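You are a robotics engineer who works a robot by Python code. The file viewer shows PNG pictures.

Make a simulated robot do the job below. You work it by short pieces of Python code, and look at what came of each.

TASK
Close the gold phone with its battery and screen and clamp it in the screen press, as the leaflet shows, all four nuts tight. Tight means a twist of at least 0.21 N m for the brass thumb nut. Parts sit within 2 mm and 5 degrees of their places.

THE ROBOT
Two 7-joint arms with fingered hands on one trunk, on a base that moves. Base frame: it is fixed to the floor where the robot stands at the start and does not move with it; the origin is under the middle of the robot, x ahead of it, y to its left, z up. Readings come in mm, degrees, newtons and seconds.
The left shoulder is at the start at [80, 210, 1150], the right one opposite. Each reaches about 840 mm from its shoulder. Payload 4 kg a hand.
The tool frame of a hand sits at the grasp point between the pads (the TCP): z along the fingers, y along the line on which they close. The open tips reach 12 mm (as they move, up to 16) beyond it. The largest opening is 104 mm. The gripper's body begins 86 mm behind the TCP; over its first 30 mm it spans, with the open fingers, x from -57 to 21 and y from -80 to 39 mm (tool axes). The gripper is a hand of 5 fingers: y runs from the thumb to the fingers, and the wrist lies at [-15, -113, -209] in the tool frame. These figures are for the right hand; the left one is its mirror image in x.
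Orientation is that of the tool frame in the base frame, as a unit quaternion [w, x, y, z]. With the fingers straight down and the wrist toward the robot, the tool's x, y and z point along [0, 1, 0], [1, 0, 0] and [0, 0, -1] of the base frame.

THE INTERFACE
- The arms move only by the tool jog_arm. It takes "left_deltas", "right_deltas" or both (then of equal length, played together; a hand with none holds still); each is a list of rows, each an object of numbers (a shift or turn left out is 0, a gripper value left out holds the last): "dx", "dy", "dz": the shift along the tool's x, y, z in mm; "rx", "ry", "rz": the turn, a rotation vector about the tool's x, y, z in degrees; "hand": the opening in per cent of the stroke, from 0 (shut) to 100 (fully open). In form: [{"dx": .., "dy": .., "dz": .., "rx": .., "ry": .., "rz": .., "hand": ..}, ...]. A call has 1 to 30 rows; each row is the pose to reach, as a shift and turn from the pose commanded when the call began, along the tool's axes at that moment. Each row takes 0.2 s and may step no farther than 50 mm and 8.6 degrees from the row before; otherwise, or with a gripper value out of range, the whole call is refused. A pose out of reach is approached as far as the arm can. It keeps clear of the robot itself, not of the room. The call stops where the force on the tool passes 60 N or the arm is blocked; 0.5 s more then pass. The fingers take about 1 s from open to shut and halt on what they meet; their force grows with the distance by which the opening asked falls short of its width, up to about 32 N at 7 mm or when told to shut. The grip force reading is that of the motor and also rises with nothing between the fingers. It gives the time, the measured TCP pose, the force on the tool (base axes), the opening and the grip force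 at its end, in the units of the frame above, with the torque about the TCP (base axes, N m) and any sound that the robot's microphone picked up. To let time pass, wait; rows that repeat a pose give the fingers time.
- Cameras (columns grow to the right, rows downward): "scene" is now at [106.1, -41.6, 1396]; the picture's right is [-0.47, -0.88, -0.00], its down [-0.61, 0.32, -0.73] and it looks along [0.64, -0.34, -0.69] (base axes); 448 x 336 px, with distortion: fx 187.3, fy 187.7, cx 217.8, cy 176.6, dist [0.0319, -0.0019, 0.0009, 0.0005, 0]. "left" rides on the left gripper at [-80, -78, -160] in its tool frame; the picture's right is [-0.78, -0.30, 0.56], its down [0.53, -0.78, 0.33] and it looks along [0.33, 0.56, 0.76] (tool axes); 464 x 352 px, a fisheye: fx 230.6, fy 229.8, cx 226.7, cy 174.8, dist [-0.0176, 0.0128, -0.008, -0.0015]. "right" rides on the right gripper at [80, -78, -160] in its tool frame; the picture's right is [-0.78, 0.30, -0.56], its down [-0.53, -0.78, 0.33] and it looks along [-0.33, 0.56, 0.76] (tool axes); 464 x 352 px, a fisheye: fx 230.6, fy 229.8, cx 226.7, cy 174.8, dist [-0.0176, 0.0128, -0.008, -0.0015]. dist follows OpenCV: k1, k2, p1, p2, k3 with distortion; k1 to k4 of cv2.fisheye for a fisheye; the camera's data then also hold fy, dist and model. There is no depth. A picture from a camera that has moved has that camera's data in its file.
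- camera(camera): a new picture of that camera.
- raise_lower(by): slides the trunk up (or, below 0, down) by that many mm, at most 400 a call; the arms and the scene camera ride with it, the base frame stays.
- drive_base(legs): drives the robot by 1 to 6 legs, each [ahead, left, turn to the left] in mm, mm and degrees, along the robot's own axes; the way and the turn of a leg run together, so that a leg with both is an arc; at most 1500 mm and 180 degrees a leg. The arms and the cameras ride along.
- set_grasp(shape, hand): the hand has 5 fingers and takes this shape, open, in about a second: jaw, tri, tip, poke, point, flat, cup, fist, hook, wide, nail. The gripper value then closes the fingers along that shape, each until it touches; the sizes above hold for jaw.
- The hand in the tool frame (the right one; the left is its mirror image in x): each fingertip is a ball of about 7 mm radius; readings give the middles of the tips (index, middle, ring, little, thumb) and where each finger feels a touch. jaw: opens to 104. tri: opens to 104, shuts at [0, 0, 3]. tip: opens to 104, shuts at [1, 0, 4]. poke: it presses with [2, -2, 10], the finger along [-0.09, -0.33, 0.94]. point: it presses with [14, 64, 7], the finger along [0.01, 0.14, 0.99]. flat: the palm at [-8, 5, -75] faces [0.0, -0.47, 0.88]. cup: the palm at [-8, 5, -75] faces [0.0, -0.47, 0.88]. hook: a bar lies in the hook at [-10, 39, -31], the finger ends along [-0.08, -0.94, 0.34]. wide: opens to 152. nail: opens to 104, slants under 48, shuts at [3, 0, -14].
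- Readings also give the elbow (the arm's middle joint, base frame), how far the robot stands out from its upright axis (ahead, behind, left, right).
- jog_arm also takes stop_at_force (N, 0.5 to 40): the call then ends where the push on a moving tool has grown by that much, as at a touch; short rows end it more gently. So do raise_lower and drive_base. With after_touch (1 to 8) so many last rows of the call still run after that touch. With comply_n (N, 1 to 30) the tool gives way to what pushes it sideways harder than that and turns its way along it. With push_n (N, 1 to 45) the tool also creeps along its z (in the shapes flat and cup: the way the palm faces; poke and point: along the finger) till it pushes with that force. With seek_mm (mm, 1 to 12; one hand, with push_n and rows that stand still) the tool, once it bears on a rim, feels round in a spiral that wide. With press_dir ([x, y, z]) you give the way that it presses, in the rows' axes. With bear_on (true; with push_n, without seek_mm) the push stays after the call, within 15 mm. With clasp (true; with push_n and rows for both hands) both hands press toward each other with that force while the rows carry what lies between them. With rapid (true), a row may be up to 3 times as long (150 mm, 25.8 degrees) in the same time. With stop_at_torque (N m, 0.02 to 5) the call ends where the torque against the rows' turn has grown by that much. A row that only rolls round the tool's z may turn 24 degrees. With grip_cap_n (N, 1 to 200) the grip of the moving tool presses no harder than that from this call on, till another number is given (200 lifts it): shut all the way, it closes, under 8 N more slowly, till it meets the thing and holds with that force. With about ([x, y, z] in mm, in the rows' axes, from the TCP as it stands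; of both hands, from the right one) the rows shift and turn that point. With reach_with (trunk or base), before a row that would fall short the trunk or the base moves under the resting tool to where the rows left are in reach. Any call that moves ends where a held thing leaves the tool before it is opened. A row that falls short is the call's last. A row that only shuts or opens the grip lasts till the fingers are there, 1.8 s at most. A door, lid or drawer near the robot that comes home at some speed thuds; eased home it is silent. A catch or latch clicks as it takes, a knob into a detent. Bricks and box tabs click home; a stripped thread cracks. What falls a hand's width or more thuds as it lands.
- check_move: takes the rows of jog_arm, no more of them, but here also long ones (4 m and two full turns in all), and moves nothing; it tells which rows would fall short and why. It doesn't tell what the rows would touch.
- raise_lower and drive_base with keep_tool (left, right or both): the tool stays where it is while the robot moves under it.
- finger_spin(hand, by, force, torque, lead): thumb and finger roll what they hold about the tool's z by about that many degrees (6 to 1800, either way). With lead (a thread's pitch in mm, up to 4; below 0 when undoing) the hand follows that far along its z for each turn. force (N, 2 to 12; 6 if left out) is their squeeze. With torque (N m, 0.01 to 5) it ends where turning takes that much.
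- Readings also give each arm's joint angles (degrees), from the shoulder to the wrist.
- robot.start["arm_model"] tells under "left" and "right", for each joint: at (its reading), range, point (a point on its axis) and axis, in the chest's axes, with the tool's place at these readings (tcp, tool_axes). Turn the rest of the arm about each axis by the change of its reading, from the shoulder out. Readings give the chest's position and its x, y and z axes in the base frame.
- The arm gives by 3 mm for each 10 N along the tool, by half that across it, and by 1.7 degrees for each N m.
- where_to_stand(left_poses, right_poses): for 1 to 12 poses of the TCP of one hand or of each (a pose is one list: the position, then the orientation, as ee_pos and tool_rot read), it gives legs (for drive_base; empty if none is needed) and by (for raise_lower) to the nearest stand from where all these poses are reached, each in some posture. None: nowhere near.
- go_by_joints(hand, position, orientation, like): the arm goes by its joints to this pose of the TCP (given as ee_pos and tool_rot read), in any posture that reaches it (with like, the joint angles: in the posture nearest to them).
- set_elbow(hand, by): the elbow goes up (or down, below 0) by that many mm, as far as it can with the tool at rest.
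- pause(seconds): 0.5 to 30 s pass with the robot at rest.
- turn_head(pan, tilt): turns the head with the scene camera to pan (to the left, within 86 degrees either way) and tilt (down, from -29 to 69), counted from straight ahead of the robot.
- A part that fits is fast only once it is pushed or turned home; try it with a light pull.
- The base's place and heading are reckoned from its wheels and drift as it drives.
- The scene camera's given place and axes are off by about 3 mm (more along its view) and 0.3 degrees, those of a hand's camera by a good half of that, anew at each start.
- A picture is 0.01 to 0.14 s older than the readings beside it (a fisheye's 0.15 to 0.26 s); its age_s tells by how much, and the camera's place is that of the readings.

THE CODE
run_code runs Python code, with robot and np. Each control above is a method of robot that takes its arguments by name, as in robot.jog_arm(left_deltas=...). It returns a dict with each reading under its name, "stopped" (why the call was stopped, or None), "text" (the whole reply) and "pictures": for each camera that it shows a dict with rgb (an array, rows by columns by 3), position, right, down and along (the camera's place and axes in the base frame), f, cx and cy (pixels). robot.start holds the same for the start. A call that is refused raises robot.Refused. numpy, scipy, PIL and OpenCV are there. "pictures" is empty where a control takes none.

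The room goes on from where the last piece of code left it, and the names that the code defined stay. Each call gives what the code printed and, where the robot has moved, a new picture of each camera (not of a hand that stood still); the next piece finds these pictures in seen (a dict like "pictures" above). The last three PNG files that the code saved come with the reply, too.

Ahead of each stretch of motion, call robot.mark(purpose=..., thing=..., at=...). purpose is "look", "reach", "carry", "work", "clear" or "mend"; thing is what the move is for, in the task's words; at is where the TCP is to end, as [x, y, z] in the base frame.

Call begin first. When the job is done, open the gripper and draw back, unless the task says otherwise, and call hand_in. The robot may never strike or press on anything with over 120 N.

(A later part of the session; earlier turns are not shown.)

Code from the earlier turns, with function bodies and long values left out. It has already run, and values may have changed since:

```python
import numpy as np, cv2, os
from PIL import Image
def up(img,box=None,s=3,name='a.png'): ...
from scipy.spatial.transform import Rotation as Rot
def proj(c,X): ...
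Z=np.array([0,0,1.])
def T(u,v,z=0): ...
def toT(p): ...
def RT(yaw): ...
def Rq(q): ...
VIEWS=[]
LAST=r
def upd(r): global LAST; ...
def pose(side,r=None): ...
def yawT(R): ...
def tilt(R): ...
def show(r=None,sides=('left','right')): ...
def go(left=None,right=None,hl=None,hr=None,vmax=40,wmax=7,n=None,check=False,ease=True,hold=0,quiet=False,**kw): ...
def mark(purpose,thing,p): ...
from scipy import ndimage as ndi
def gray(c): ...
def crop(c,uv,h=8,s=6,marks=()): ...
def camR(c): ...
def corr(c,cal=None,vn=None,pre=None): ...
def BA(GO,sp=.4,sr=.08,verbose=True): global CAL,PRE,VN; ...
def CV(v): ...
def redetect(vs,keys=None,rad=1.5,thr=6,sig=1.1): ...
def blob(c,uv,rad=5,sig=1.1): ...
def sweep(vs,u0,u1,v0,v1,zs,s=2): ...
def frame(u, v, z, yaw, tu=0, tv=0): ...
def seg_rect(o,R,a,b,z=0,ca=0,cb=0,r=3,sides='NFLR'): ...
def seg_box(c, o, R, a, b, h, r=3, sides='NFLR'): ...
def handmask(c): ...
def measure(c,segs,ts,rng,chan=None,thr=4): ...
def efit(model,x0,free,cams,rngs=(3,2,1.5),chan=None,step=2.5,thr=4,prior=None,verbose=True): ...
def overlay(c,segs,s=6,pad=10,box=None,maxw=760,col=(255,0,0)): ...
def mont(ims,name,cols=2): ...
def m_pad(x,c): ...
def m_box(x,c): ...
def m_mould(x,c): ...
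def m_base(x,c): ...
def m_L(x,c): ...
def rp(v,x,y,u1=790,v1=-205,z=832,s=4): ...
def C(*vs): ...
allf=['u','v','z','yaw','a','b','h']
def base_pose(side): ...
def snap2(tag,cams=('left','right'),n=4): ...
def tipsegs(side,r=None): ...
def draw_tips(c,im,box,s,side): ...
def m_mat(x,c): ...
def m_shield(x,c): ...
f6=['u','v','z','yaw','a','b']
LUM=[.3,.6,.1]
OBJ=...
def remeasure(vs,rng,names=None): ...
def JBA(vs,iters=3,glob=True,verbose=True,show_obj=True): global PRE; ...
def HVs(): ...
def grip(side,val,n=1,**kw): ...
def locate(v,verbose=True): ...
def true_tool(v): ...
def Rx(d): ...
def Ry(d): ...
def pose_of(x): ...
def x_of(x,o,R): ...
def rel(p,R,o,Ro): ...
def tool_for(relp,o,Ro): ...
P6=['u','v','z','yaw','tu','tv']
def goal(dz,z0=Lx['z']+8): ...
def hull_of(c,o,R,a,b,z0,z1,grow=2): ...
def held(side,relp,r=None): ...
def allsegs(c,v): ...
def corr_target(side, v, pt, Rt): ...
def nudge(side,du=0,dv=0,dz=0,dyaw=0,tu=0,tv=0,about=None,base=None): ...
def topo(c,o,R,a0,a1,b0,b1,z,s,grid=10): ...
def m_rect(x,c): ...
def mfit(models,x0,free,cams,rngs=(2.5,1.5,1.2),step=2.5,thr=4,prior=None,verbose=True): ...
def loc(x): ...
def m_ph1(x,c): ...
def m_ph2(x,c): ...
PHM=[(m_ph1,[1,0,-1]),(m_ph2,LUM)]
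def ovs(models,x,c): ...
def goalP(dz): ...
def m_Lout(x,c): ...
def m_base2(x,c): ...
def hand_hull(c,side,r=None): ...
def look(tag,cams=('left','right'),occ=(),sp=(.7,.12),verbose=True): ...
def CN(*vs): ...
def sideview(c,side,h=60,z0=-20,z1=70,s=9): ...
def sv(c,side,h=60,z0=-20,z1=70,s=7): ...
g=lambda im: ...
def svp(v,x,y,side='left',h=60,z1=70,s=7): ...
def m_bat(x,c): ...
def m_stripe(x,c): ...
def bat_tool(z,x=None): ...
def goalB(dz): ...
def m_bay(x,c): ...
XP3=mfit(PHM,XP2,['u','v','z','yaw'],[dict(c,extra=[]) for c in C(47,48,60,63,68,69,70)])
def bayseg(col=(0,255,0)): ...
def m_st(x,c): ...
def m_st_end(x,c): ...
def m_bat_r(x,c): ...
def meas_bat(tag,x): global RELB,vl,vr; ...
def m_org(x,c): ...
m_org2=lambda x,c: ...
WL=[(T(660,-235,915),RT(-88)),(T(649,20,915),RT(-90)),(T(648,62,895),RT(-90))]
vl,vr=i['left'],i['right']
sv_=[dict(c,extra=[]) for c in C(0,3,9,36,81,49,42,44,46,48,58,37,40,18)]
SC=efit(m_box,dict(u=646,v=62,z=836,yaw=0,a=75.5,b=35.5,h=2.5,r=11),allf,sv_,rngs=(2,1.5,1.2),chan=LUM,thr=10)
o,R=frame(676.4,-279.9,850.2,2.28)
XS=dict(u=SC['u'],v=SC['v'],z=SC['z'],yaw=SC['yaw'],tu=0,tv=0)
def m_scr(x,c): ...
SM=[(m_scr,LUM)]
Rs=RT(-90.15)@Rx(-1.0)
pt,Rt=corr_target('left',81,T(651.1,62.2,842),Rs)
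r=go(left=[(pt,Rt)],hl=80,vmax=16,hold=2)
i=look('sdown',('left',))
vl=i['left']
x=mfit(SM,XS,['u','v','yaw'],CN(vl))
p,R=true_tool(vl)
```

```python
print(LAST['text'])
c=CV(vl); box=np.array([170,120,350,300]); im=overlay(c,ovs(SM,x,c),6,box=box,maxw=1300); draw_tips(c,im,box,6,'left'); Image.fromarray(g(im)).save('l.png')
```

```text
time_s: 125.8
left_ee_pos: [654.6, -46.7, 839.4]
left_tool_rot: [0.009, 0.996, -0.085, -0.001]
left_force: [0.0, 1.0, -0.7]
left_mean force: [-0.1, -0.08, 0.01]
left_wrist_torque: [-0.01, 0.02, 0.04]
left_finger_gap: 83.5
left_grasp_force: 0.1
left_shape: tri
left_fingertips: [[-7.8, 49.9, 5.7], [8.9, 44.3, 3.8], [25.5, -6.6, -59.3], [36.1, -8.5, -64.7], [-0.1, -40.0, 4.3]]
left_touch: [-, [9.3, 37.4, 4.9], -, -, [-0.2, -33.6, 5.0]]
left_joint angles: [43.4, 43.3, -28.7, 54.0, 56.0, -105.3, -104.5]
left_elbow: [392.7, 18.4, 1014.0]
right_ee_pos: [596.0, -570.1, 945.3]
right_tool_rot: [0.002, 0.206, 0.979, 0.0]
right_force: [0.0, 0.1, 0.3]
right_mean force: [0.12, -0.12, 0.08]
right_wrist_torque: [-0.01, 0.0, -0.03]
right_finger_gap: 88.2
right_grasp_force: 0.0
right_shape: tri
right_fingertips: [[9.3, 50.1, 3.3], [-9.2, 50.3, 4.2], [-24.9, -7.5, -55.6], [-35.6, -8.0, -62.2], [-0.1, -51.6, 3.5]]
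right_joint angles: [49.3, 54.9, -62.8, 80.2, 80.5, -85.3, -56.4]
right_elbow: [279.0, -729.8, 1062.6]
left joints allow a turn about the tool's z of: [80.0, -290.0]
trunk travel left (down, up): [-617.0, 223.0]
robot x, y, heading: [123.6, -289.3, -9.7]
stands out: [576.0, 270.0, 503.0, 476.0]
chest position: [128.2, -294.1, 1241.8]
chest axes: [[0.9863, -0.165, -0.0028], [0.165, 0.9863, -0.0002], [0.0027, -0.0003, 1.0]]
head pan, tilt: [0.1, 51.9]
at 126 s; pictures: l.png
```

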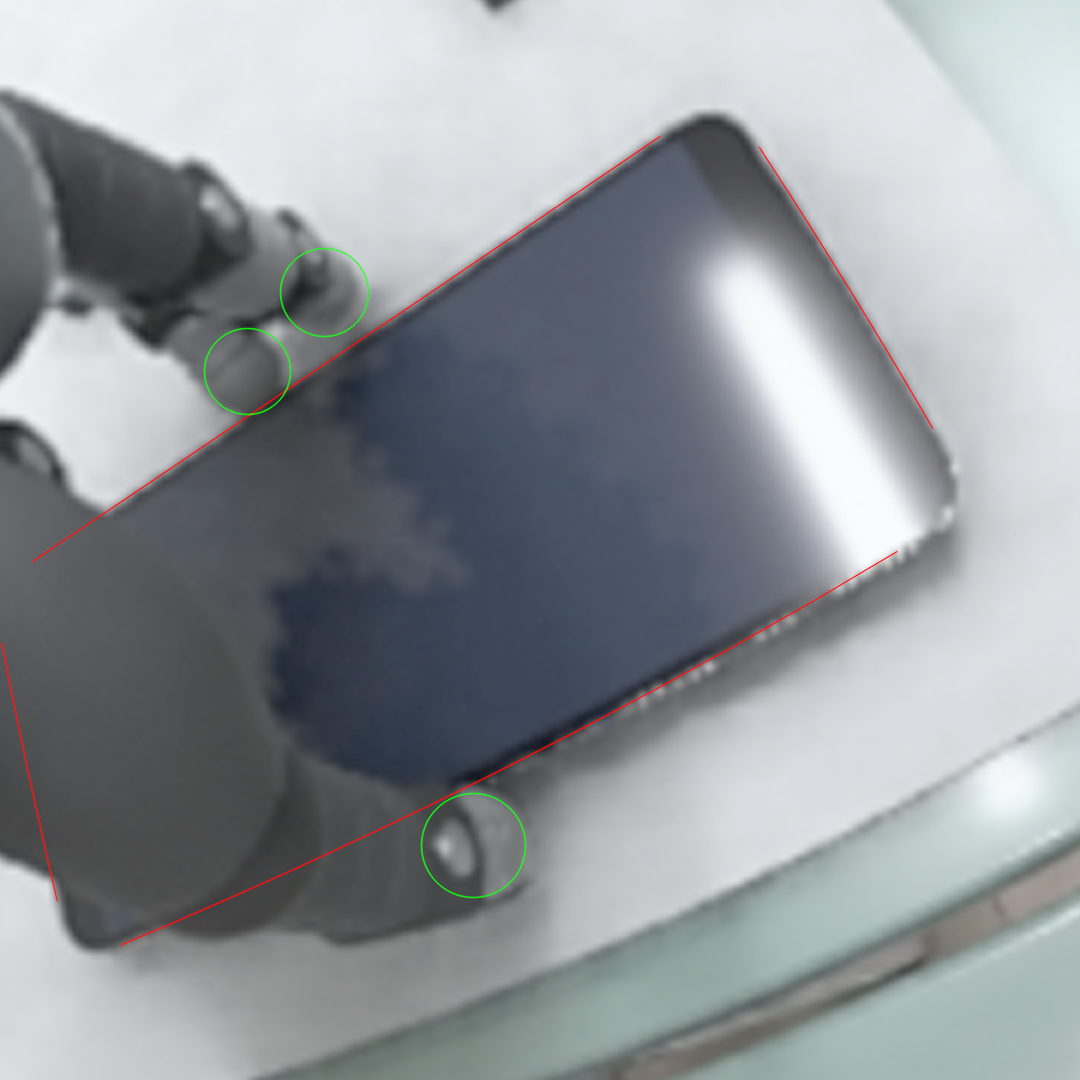

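```python
r=upd(robot.jog_arm(left_deltas=[{'hand':86},{'dx':-.8,'dy':.9},{'dx':-1.4,'dy':1.6,'dz':1.3},{'dx':-1.4,'dy':1.6,'dz':2.4},{'dx':-1.4,'dy':1.6,'dz':2.4},{'dx':-1.4,'dy':1.6,'dz':2.4}],grip_cap_n=8)); show(r,('left',)); print(r['left_fingertips'],r.get('left_touch'),r.get('left_mean force'))
i=look('sdown2',('left',)); vl=i['left']
x=mfit(SM,x,['u','v','yaw'],CN(vl))
p,R=true_tool(vl); print(toT(p),'screen in tool',rel(p,R,*pose_of(x))[0],x['yaw']-90-yawT(R),tilt(R))
```

```text
t 127.4 stopped None {}
  left T [652.6  60.5 836.5] yaw -90.11 tilt [-0.03, -1.04] F [0.2 0.1 1. ] M [0.05, -0.01, 0.03] gap 89.0 grip 0.1 q [43.4, 42.7, -28.8, 54.4, 55.9, -105.1, -104.5]
[[-8.7, 50.6, 4.4], [8.5, 52.3, 4.2], [24.7, -7.3, -56.3], [36.3, -8.0, -62.2], [-0.5, -52.1, 3.0]] None [-0.45, 0.15, -0.07]
84 left sdown2 dT [0.57, -1.08, 1.09] [0.0, -0.08, -0.0] sd [0.29, 0.43, 0.36] 190 0.12
{'u': 650.94, 'v': 60.97, 'z': 835.92, 'yaw': 0.34, 'tu': 0.0, 'tv': 0.0} [(91, 0.1)]
[653.3  59.5 837.7] screen in tool [-2.4 -1.5  1.7] 0.45417433210818103 [ 0. -1.]
at 127 s; pictures: scene, left
```

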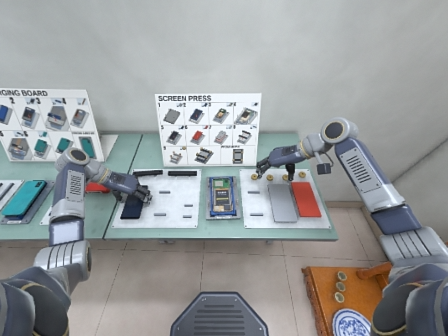

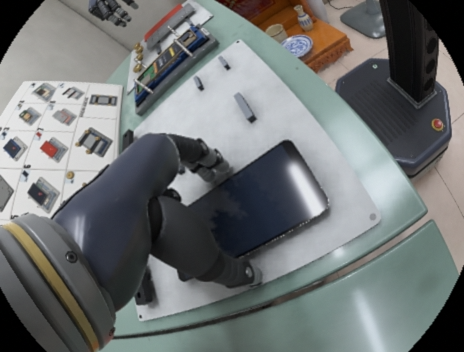

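```python
r=grip('left',55,n=2,grip_cap_n=8)
mark('carry','screen',T(676.4,-278.5,859))
r=go(left=[nudge('left',0,0,13)],vmax=5,hold=2); print(r.get('left_touch'),r.get('left_mean force'),r['left_fingertips'])
o,Ro=pose_of(dict(x,z=x['z']+13))
i=look('slift',('left',),occ=[(o,Ro,75,35,-3,0)]); vl=i['left']
x=mfit(SM,dict(x,z=x['z']+12.5),P6,CN(vl),rngs=(4,2.5,1.5))
p,R=true_tool(vl); print(toT(p),'screen in tool',rel(p,R,*pose_of(x))[0],x['yaw']-90-yawT(R),tilt(R))
c=CV(vl); box=np.array([170,120,350,300]); im=overlay(c,ovs(SM,x,c),6,box=box,maxw=1300); Image.fromarray(g(im)).save('l.png')
```

```text
t 128.9 stopped None {}
  left T [652.7  60.6 836.6] yaw -90.11 tilt [-0.03, -1.04] F [ 0.1 -0.3  0.8] M [0.01, 0.01, 0.0] gap 66.1 grip 7.9 q [43.4, 42.7, -28.8, 54.4, 55.9, -105.0, -104.5]
  tips [[-8.1, 39.7, 4.2], [9.0, 40.0, 4.3], [26.1, -7.0, -61.4], [36.5, -7.1, -67.0], [-0.4, -41.1, 2.9]] {'left_touch': [[-8.3, 34.8, 3.8], [8.8, 34.7, 3.8], None, None, [-0.2, -34.9, 3.4]]}
t 130.5 stopped None {}
  left T [651.2  62.2 850. ] yaw -90.11 tilt [-0.03, -1.04] F [ 0.9  1.  -0.6] M [-0.01, 0.03, 0.0] gap 65.8 grip 7.6 q [43.7, 43.1, -28.4, 56.3, 56.2, -106.8, -103.0]
[[-9.5, 34.7, 3.2], [10.0, 34.8, 3.7], None, None, [-0.6, -35.8, 2.3]] [0.37, 0.16, -0.91] [[-9.1, 40.5, 3.9], [9.0, 40.0, 4.3], [25.2, -5.6, -64.5], [37.2, -5.8, -71.3], [-0.4, -41.1, 2.9]]
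85 left slift dT [-0.25, -0.41, 0.36] [0.08, -0.04, 0.04] sd [0.3, 0.42, 0.37] 184 0.1
{'u': 650.42, 'v': 62.82, 'z': 848.85, 'yaw': -0.36, 'tu': -0.22, 'tv': -0.28} [(91, 0.1)]
[651.   62.1 850.3] screen in tool [-0.6 -0.7  1.4] -0.2877282153830265 [-0.  -0.9]
at 131 s; pictures: scene, left, l.png
```

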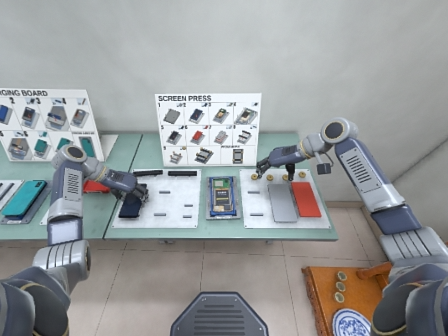

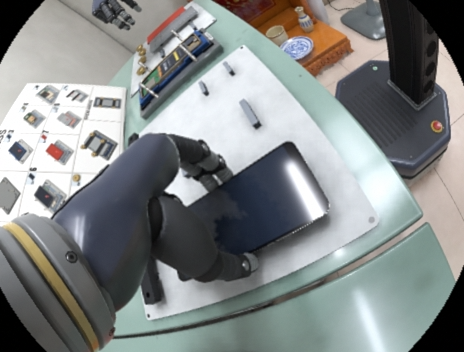

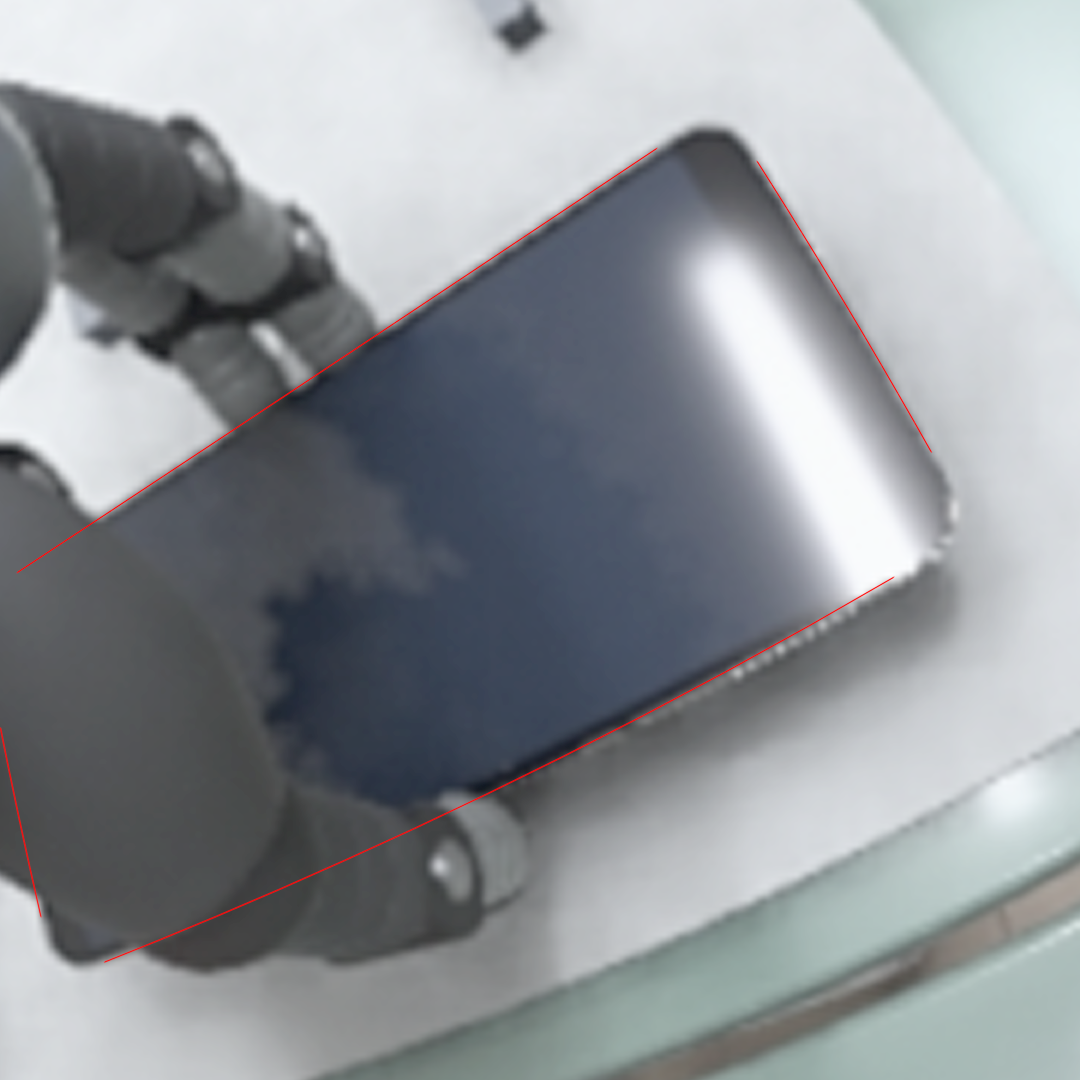

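```python
cs=[dict(c,extra=[]) for c in C(79,80,82)]
xa=mfit(PHM[1:],dict(XP3,v=-278.7,tu=0,tv=0),['u','v','yaw'],cs,step=1.5,rngs=(2,1.5,1))
xb=mfit(PHM[1:],dict(XP3,tu=0,tv=0),['u','v','yaw'],[dict(c,extra=[]) for c in C(69,70,71,72,48,68)],step=1.5,rngs=(2,1.5,1))
xc=mfit(PHM[1:],dict(XP3,tu=0,tv=0),['u','v','yaw'],[dict(c,extra=[]) for c in C(77,78,75,76)],step=1.5,rngs=(2,1.5,1))
Image.fromarray(g(np.hstack([topo(CV(v),*frame(xa['u'],xa['v'],849.6,xa['yaw']),-90,90,-52,52,0,6,grid=10) for v in (79,82)]))).save('r.png')
```

```text
{'u': 676.38, 'v': -277.21, 'z': 850.12, 'yaw': 2.03, 'tu': 0.0, 'tv': 0.0} [(36, 0.22), (55, 0.19), (49, 0.14)]
{'u': 677.05, 'v': -279.8, 'z': 850.12, 'yaw': 2.1, 'tu': 0.0, 'tv': 0.0} [(26, 0.61), (46, 0.49), (30, 0.38), (40, 0.46), (60, 0.32), (97, 0.26)]
{'u': 675.84, 'v': -280.41, 'z': 850.12, 'yaw': 2.93, 'tu': 0.0, 'tv': 0.0} [(30, 0.1), (40, 0.34), (31, 0.16), (39, 0.34)]
at 131 s; pictures: r.png
```

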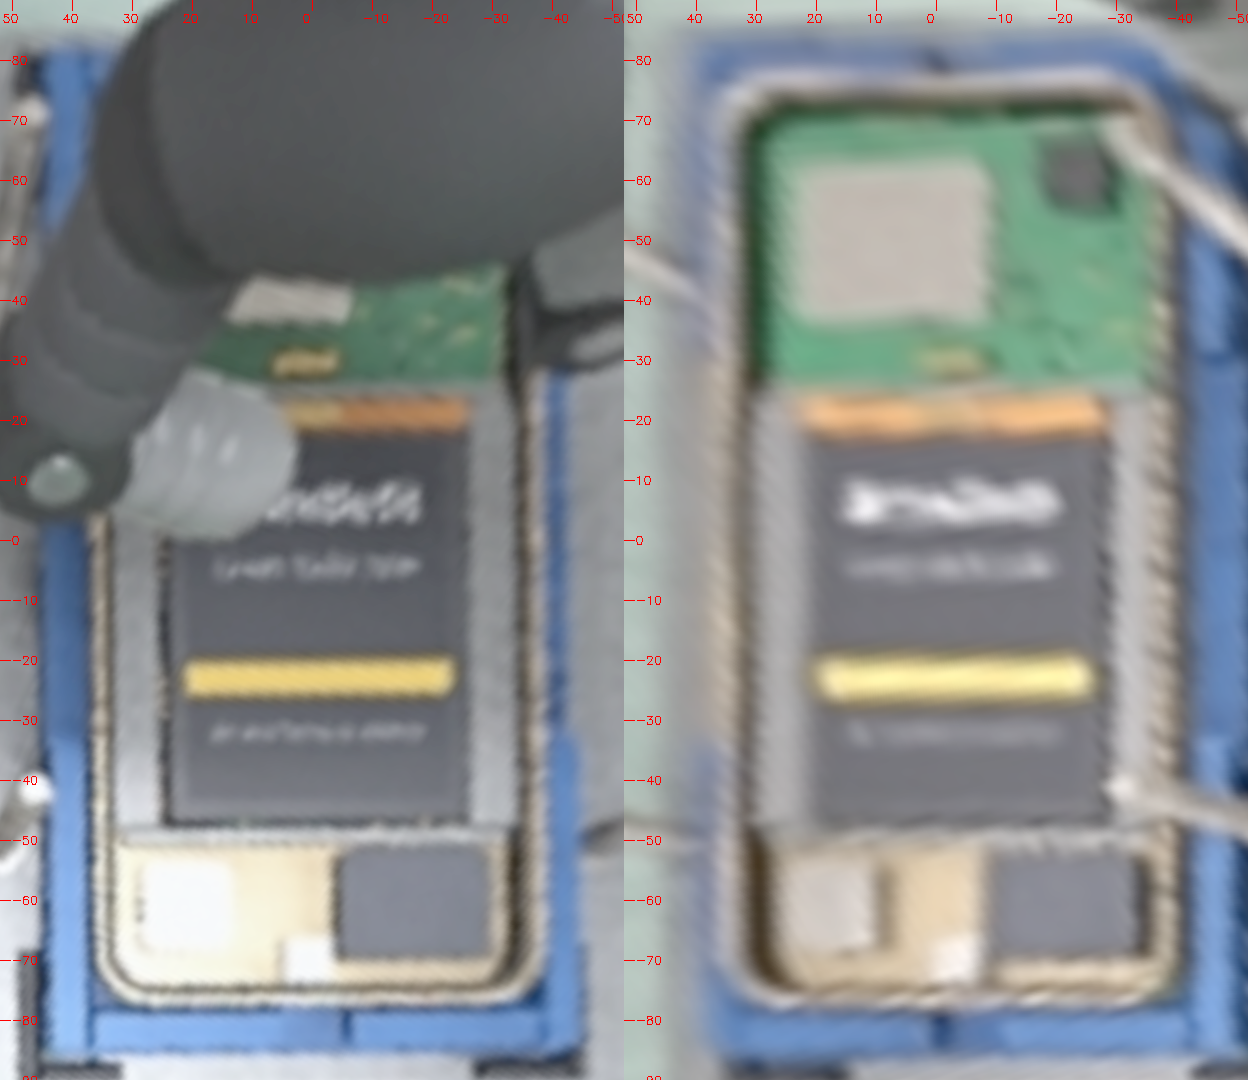

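```python
_measure_edge=measure
def measure(c,segs,ts,rng,chan=None,thr=4):
    if not(isinstance(chan,tuple) and chan[0]=='ridge'): return _measure_edge(c,segs,ts,rng,chan,thr)
    img=c['rgb'].astype(np.float32)@np.array(chan[1],np.float32); sg_=chan[2] if len(chan)>2 else .8
    mk=handmask(c); out=[]; off=np.arange(-rng-4,rng+4.01,.125)
    for si,(sg,t) in enumerate(zip(segs,ts)):
        P0,P1=sg[0],sg[1]
        X=P0+t[:,None]*(P1-P0); uv=proj(c,X); d=proj(c,X+(P1-P0)*1e-3)-uv; d/=np.linalg.norm(d,axis=1)[:,None]; n=np.stack([-d[:,1],d[:,0]],1)
        prof=0
        for k in (-2,-1,0,1,2):
            q=(uv+d*k*.8)[:,None,:]+off[None,:,None]*n[:,None,:]
            prof=prof+cv2.remap(img,q[...,0].astype(np.float32),q[...,1].astype(np.float32),cv2.INTER_CUBIC)/5
        gm=-ndi.gaussian_filter1d(prof-prof.mean(1,keepdims=True),8*sg_,axis=1,order=2)*(8*sg_)**2
        for j in range(len(t)):
            x_,y_=uv[j]
            if not(3<x_<img.shape[1]-4 and 3<y_<img.shape[0]-4) or mk[int(y_),int(x_)]: continue
            q=gm[j]; i=32+int(np.argmax(q[32:-32]))
            if i<=32 or i>=len(off)-33 or q[i]<thr: continue
            dd=(q[i-1]-q[i+1])/(2*(q[i-1]-2*q[i]+q[i+1])-1e-9)
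            out.append((si,t[j],*(uv[j]+n[j]*(off[i]+dd*.125)),*n[j]))
    return np.array(out).reshape(-1,6)
def m_rim(x,c):
    o,R=pose_of(x); return seg_rect(o,R,x.get('a',76.3),x.get('b',36.1),r=11)
RIM=[(m_rim,('ridge',[.8,.4,-.2]))]
XR=mfit(RIM,dict(u=676.2,v=-278.4,z=849.6,yaw=2.1,a=76.3,b=36.1),f6,cs,rngs=(1.5,1,.8))
for c in cs: mfit(RIM,XR,['u','v','yaw'],[c],rngs=(1,.8))
mfit(RIM,XR,['u','v','z','yaw'],[dict(c,extra=[]) for c in C(47,48,68,69,70)],rngs=(2,1.5,1))
RELS=rel(p,R,*pose_of(x))
def goalS(dz): return frame(XR['u'],XR['v'],XR['z']+dz,XR['yaw'])
pt,Rt=tool_for(RELS,*goalS(16)); print(toT(pt),yawT(Rt),tilt(Rt))
p0,R0=pose('left')
W=[(p0+T(1,-8,22),R0),(T(656,-10,902),R0),(T(672,-230,904),Rt),(pt+T(0,6,34),Rt),(pt+24*Z,Rt),(pt,Rt)]
print(go(left=W,check=True,vmax=26)[:100])
```

```text
{'u': 676.35, 'v': -278.23, 'z': 849.51, 'yaw': 2.4, 'a': 76.52, 'b': 36.54} [(69, 0.06), (68, 0.13), (80, 0.13)]
{'u': 676.41, 'v': -278.29, 'z': 849.51, 'yaw': 2.29} [(69, 0.04)]
{'u': 676.21, 'v': -278.35, 'z': 849.51, 'yaw': 2.39} [(68, 0.12)]
{'u': 676.25, 'v': -278.12, 'z': 849.51, 'yaw': 2.6} [(80, 0.12)]
{'u': 676.43, 'v': -279.79, 'z': 849.15, 'yaw': 2.27} [(99, 0.14), (88, 0.13), (139, 0.1), (79, 0.09), (54, 0.17)]
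[ 677.  -278.9  866.9] -87.30881205799729 [-0.2 -0.7]
every row is in reach
left fingertips at the last pose, as now bent (base frame): [[607.0, -428.0, 8
at 131 s; pictures: scene
```

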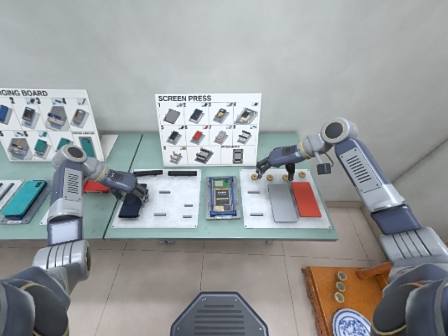

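```python
r=go(left=W,vmax=26,hold=2); print(r.get('left_touch'))
def m_scr2(x,c):
    o,R=pose_of(x)
    return seg_rect(o,R,75.05,35.0,r=11)
def meas_part(tag,side,models,x,dims,goal,relp=None,rngs=(3,2,1.5,1.2),free=P6,thr=6,z=None,prior=None,box=None,s=8):
    global vl,vr
    v0=vl if side=='left' else vr
    if relp is None: relp=rel(*true_tool(v0),*pose_of(x))
    o,Ro=held(side,relp)
    i=look(tag,occ=[(o,Ro,dims[0],dims[1],-dims[2],0),(*goalP(0),76,36,-8,0)]); vl,vr=i['left'],i['right']
    p,R=true_tool(vl if side=='left' else vr); x0=x_of(x,p+R@relp[0],R@relp[1])
    x=mfit(models,x0,free,CN(vl,vr),rngs=rngs,step=2,thr=thr,prior=prior)
    print('  tool',toT(p),'part in tool',rel(p,R,*pose_of(x))[0],'err u,v,yaw',round(x['u']-goal[0],2),round(x['v']-goal[1],2),round(x['yaw']-goal[2],2))
    mont([overlay(CV(v),ovs(models,x,CV(v)),s,pad=14,maxw=900) for v in (vl,vr)],'s.png')
    return x
GS=(XR['u'],XR['v'],XR['yaw'])
x=meas_part('sover','left',SM,x,(75,35,3),GS,RELS)
```

```text
t 135.2 stopped None {}
  left T [ 676.8 -279.4  866.8] yaw -87.46 tilt [-0.28, -0.61] F [-0.2  0.5 -0.7] M [-0.02, -0.02, 0.03] gap 65.1 grip 7.9 q [5.2, 39.1, -32.9, 67.9, 53.4, -82.9, -60.4]
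[[-8.6, 34.9, 3.8], [9.4, 35.1, 4.1], None, None, [1.3, -35.0, 2.7]]
86 left sover dT [-0.38, -1.82, 0.02] [-0.03, -0.0, 0.07] sd [0.25, 0.14, 0.28] 221 0.1
87 right sover dT [-0.03, -0.57, 0.59] [0.02, 0.02, -0.08] sd [0.35, 0.22, 0.21] 222 0.08
{'u': 675.69, 'v': -280.22, 'z': 865.68, 'yaw': 2.59, 'tu': 0.47, 'tv': -0.63} [(111, 0.12), (43, 0.23)]
  tool [ 676.6 -281.2  866.9] part in tool [-0.8 -1.   1.2] err u,v,yaw -0.66 -1.99 0.19
at 135 s; pictures: scene, left, s.png
```

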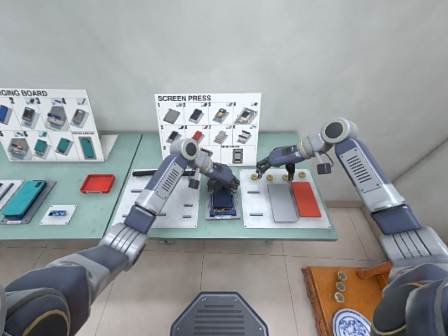

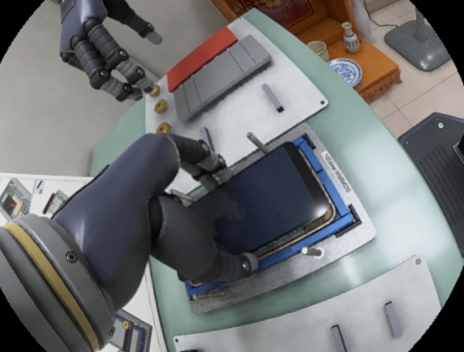

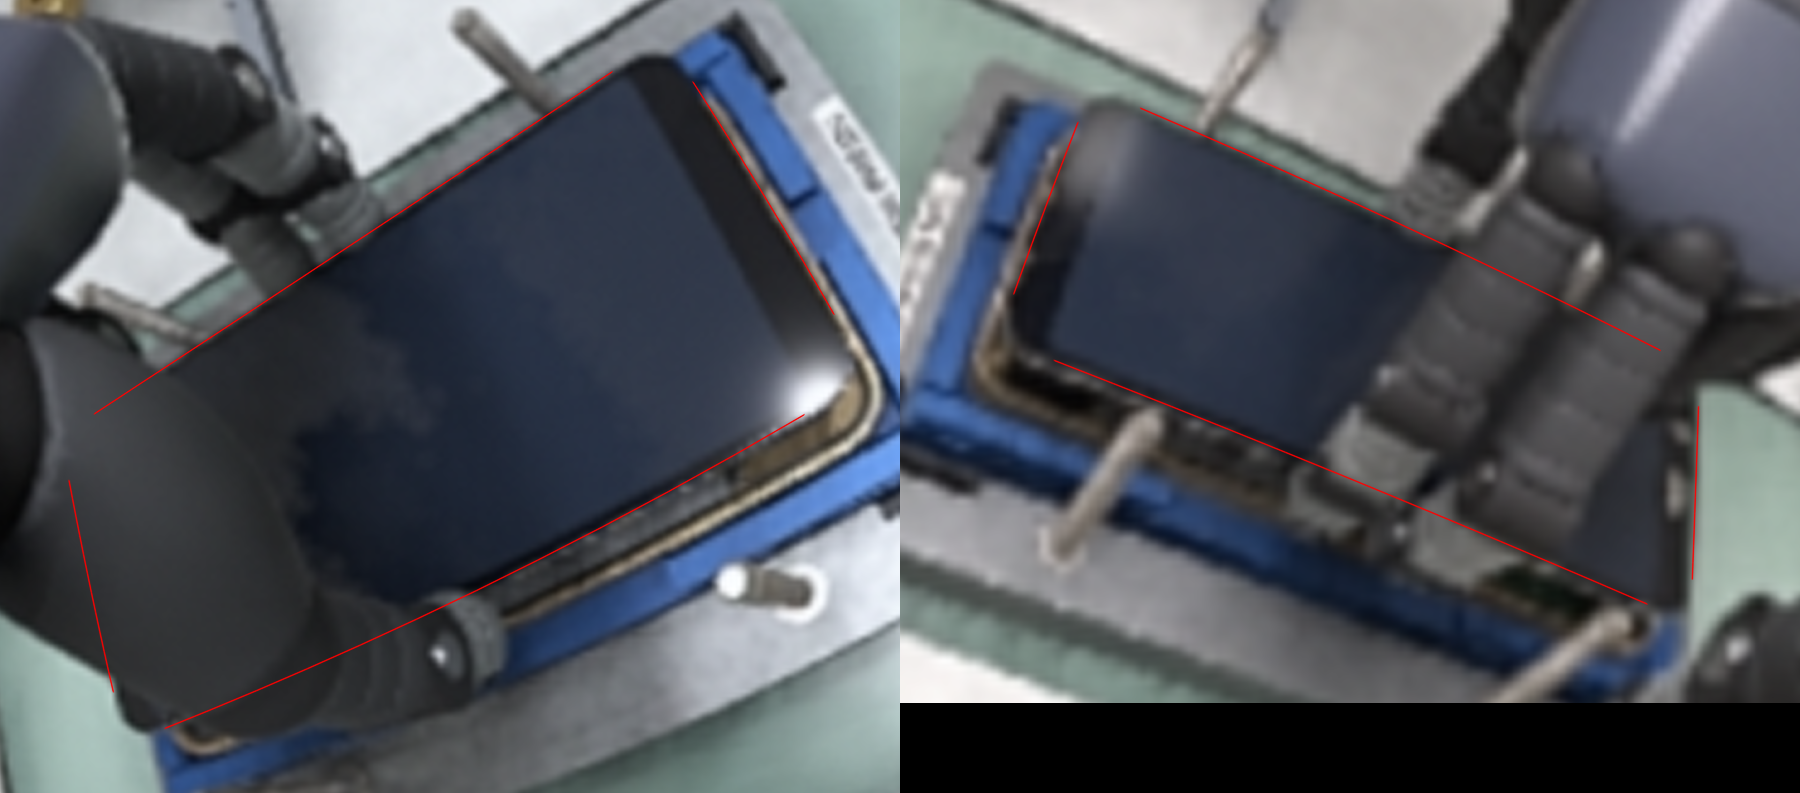

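```python
def rim_in(v,sides):
    f=lambda x,c:seg_rect(*pose_of(x),76.52,36.54,r=11,sides=sides)
    return mfit([(f,RIM[0][1])],XR,['u','v'],[dict(CV(v),extra=[])],rngs=(1.2,.8),thr=8)
rim_in(vl,'NL')
r=go(left=[nudge('left',.65,1.9,-3,-.15,tu=-.4,tv=.5,about=pose_of(x)[0]),nudge('left',.65,1.9,-7.5,-.15,tu=-.4,tv=.5,about=pose_of(x)[0])],vmax=2.5,stop_at_force=3,hold=3); print(r.get('left_touch'))
x=meas_part('slow','left',SM,x,(75,35,3),GS)
rim_in(vl,'NL')
```

```text
{'u': 676.52, 'v': -278.23, 'z': 849.51, 'yaw': 2.4} [(52, 0.06)]
t 137.2 stopped None {}
  left T [ 679.1 -277.8  859.6] yaw -87.22 tilt [-0.81, -1.01] F [ 0.1  1.3 -0.7] M [-0.02, 0.04, 0.0] gap 65.3 grip 7.8 q [5.2, 39.0, -32.6, 66.3, 54.0, -82.3, -61.6]
[[-9.5, 35.1, 3.8], [9.6, 34.5, 4.0], None, None, [-0.3, -36.2, 2.8]]
88 left slow dT [-0.43, -0.71, 0.48] [0.03, -0.05, -0.03] sd [0.23, 0.12, 0.21] 286 0.09
89 right slow dT [-0.01, -0.67, 0.55] [0.02, 0.02, -0.07] sd [0.35, 0.22, 0.21] 223 0.08
{'u': 675.71, 'v': -277.08, 'z': 859.0, 'yaw': 2.94, 'tu': 0.21, 'tv': -0.13} [(112, 0.1), (40, 0.27)]
  tool [ 678.7 -278.5  860.1] part in tool [-2.9 -1.5  1.1] err u,v,yaw -0.64 1.15 0.54
{'u': 676.41, 'v': -278.21, 'z': 849.51, 'yaw': 2.4} [(46, 0.06)]
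at 137 s; pictures: scene, left, s.png
```

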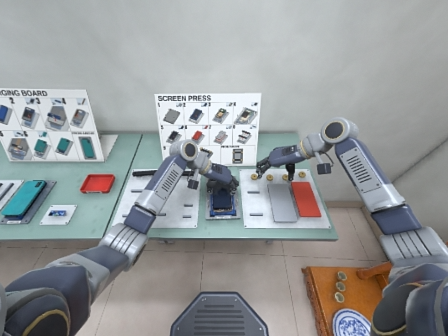

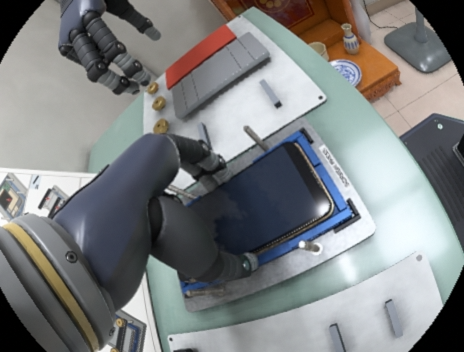

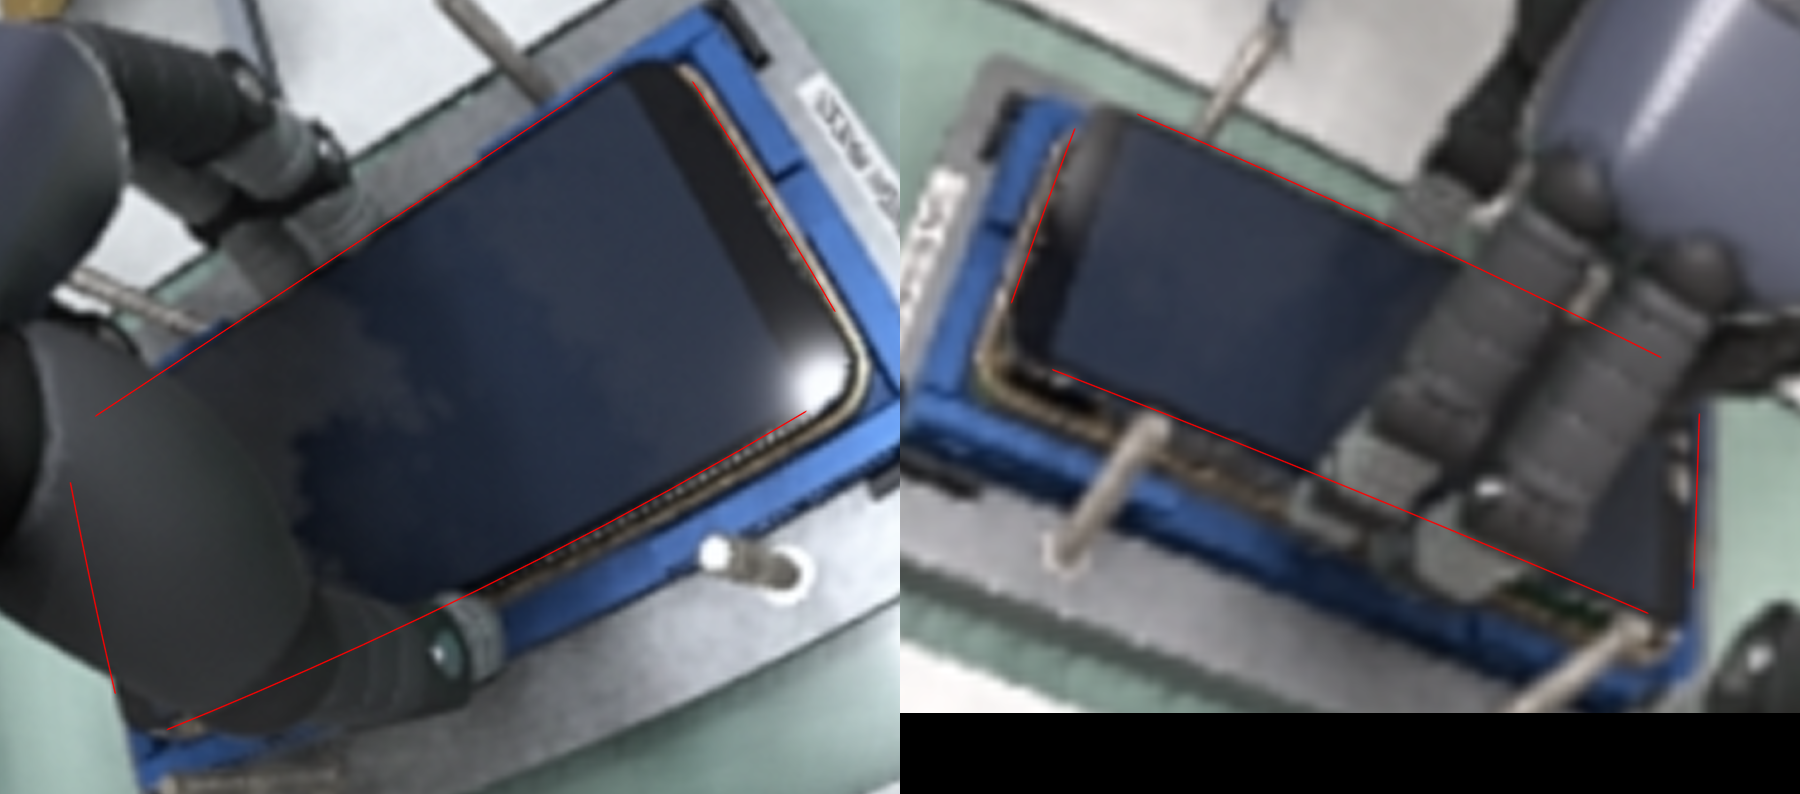

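```python
MOUNT={}
for s in ('left','right'):
    ps=[];Rs_=[]
    for c in VIEWS:
        if c['cam']==s and c.get('tool') is not None:
            Rc=camR(c); ps.append(Rc.T@(c['tool'][0]-c['position'])); Rs_.append(Rc.T@c['tool'][1])
    MOUNT[s]=(np.median(ps,0),Rot.from_matrix(np.array(Rs_)).mean().as_matrix()); print(s,MOUNT[s][0],np.std(ps,0),np.degrees(np.std((Rot.from_matrix(np.array(Rs_))*Rot.from_matrix(MOUNT[s][1]).inv()).as_rotvec(),0)).round(2).tolist())
def true_tool(v):
    raw=VIEWS[v]; c=corr(raw,np.zeros(6),None); c1=CV(v); c0=corr(raw,None,None); m=MOUNT[raw['cam']]
    p=c['position']+camR(c)@m[0]; R=camR(c)@m[1]
    dR=camR(c1)@camR(c0).T
    return c1['position']+dR@(p-c0['position']),dR@R
def trim(side,x,goal,dz,gain=.9,vmax=1,level=False,**kw):
    return go(**{side:[nudge(side,gain*(goal[0]-x['u']),gain*(goal[1]-x['v']),dz,gain*(goal[2]-x['yaw']),tu=-x['tu']*.8 if level else 0,tv=-x['tv']*.8 if level else 0,about=pose_of(x)[0])]},vmax=vmax,wmax=.6,hold=3,**kw)
r=trim('left',x,GS,-1.5); print(r.get('left_touch'),r.get('left_mean force'))
x=meas_part('slow2','left',SM,x,(75,35,3),GS)
rim_in(vl,'NL')
```

```text
left [  4.4  35.3 191.3] [0.8 0.8 0.8] [0.09, 0.08, 0.08]
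right [ -3.2  36.5 192.2] [0.9 0.7 0.8] [0.08, 0.05, 0.07]
t 138.7 stopped None {}
  left T [ 678.6 -279.5  857.8] yaw -87.68 tilt [-0.83, -0.89] F [-0.5 -0.2  0. ] M [-0.01, 0.01, 0.02] gap 65.3 grip 7.7 q [5.1, 39.2, -32.6, 65.6, 54.2, -82.3, -62.3]
[[-9.1, 35.5, 4.4], [9.3, 35.3, 3.6], None, None, [-0.4, -35.5, 2.3]] [-0.23, -0.09, -0.49]
90 left slow2 dT [-0.05, -0.57, 0.8] [-0.0, -0.1, 0.0] sd [0.23, 0.12, 0.22] 288 0.1
91 right slow2 dT [0.01, -0.67, 0.59] [0.03, 0.02, -0.07] sd [0.35, 0.22, 0.21] 226 0.08
{'u': 675.75, 'v': -277.29, 'z': 857.83, 'yaw': 2.49, 'tu': 0.3, 'tv': -0.42} [(112, 0.12), (38, 0.2)]
  tool [ 677.7 -277.9  858.4] part in tool [-2.  -0.7  0.6] err u,v,yaw -0.6 0.94 0.09
{'u': 676.4, 'v': -278.16, 'z': 849.51, 'yaw': 2.4} [(48, 0.07)]
at 139 s; pictures: scene, s.png
```

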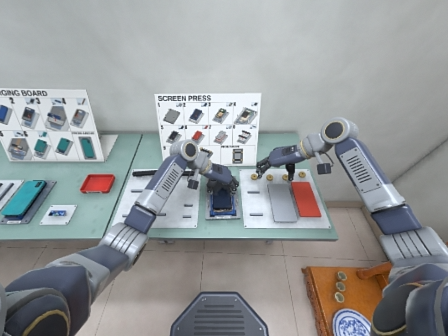

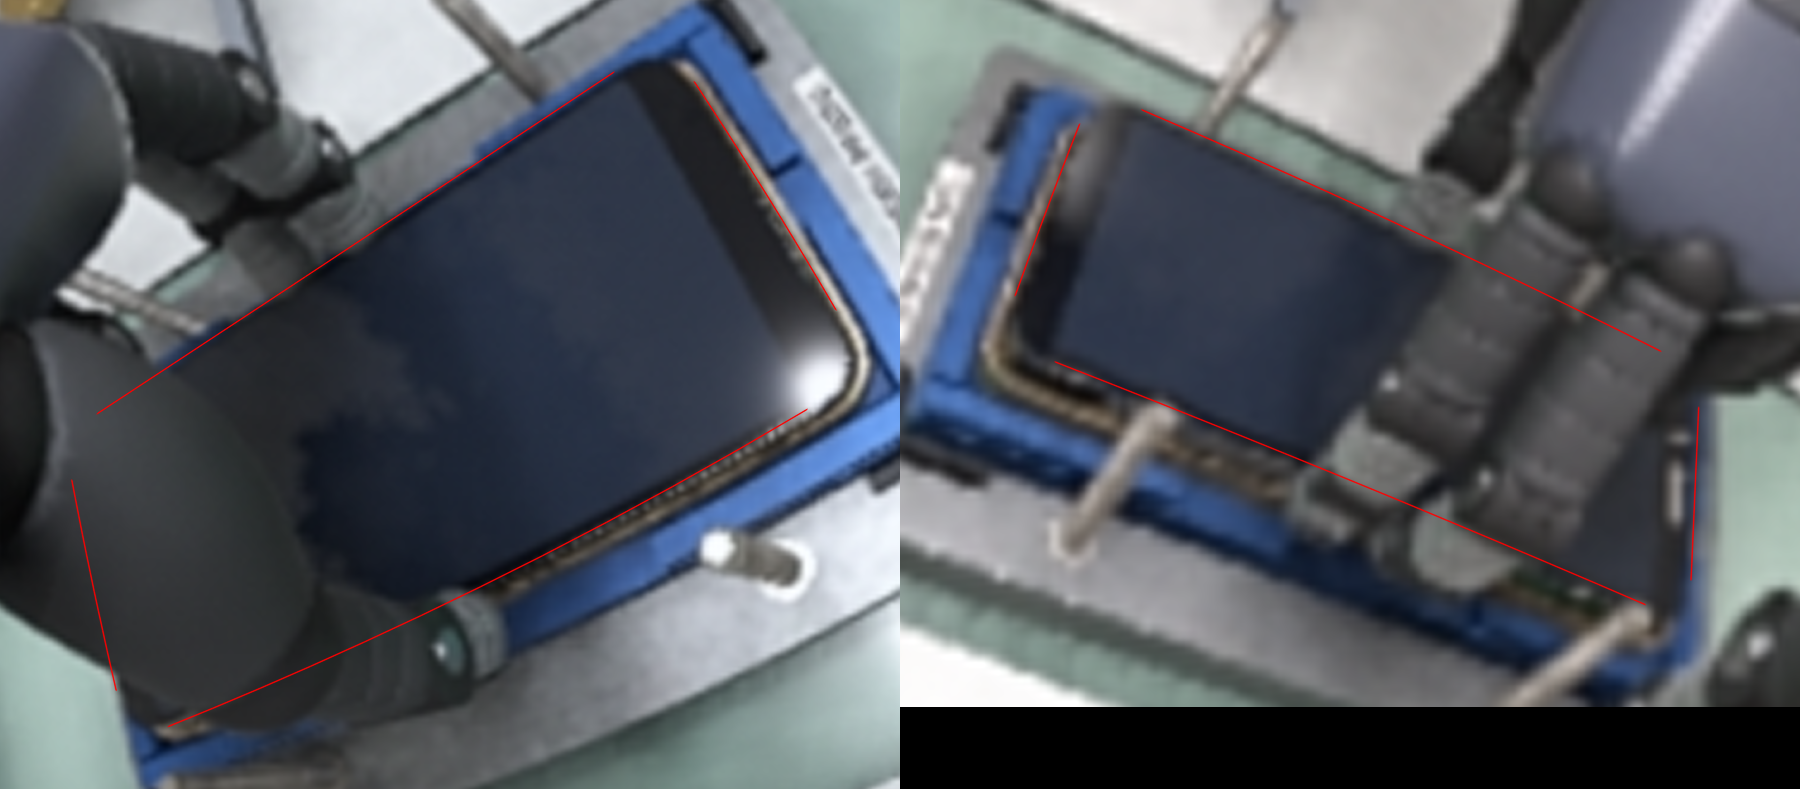

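```python
r=trim('left',x,GS,-1.6,gain=1); print(r.get('left_touch'),r.get('left_mean force'))
x=meas_part('slow3','left',SM,x,(75,35,3),GS)
rim_in(vl,'NL')
```

```text
t 140.2 stopped None {}
  left T [ 677.5 -280.   857. ] yaw -87.68 tilt [-0.83, -0.89] F [0.1 0.1 0.3] M [0.0, 0.0, -0.01] gap 65.2 grip 8.2 q [4.9, 39.2, -32.7, 65.5, 54.2, -82.2, -62.2]
[[-8.3, 34.7, 3.8], [8.4, 35.5, 3.8], None, None, [0.4, -36.6, 2.9]] [0.19, 0.72, 0.13]
92 left slow3 dT [-0.47, -0.78, 0.8] [0.05, -0.04, 0.09] sd [0.23, 0.12, 0.23] 285 0.09
93 right slow3 dT [-0.05, -0.62, 0.61] [0.02, 0.02, -0.08] sd [0.35, 0.22, 0.21] 225 0.08
{'u': 675.79, 'v': -278.3, 'z': 857.07, 'yaw': 2.45, 'tu': 0.3, 'tv': -0.48} [(111, 0.1), (40, 0.2)]
  tool [ 677.7 -278.9  857.9] part in tool [-1.9 -0.7  0.8] err u,v,yaw -0.56 -0.07 0.05
{'u': 676.4, 'v': -278.3, 'z': 849.51, 'yaw': 2.4} [(53, 0.05)]
at 140 s; pictures: scene, s.png
```

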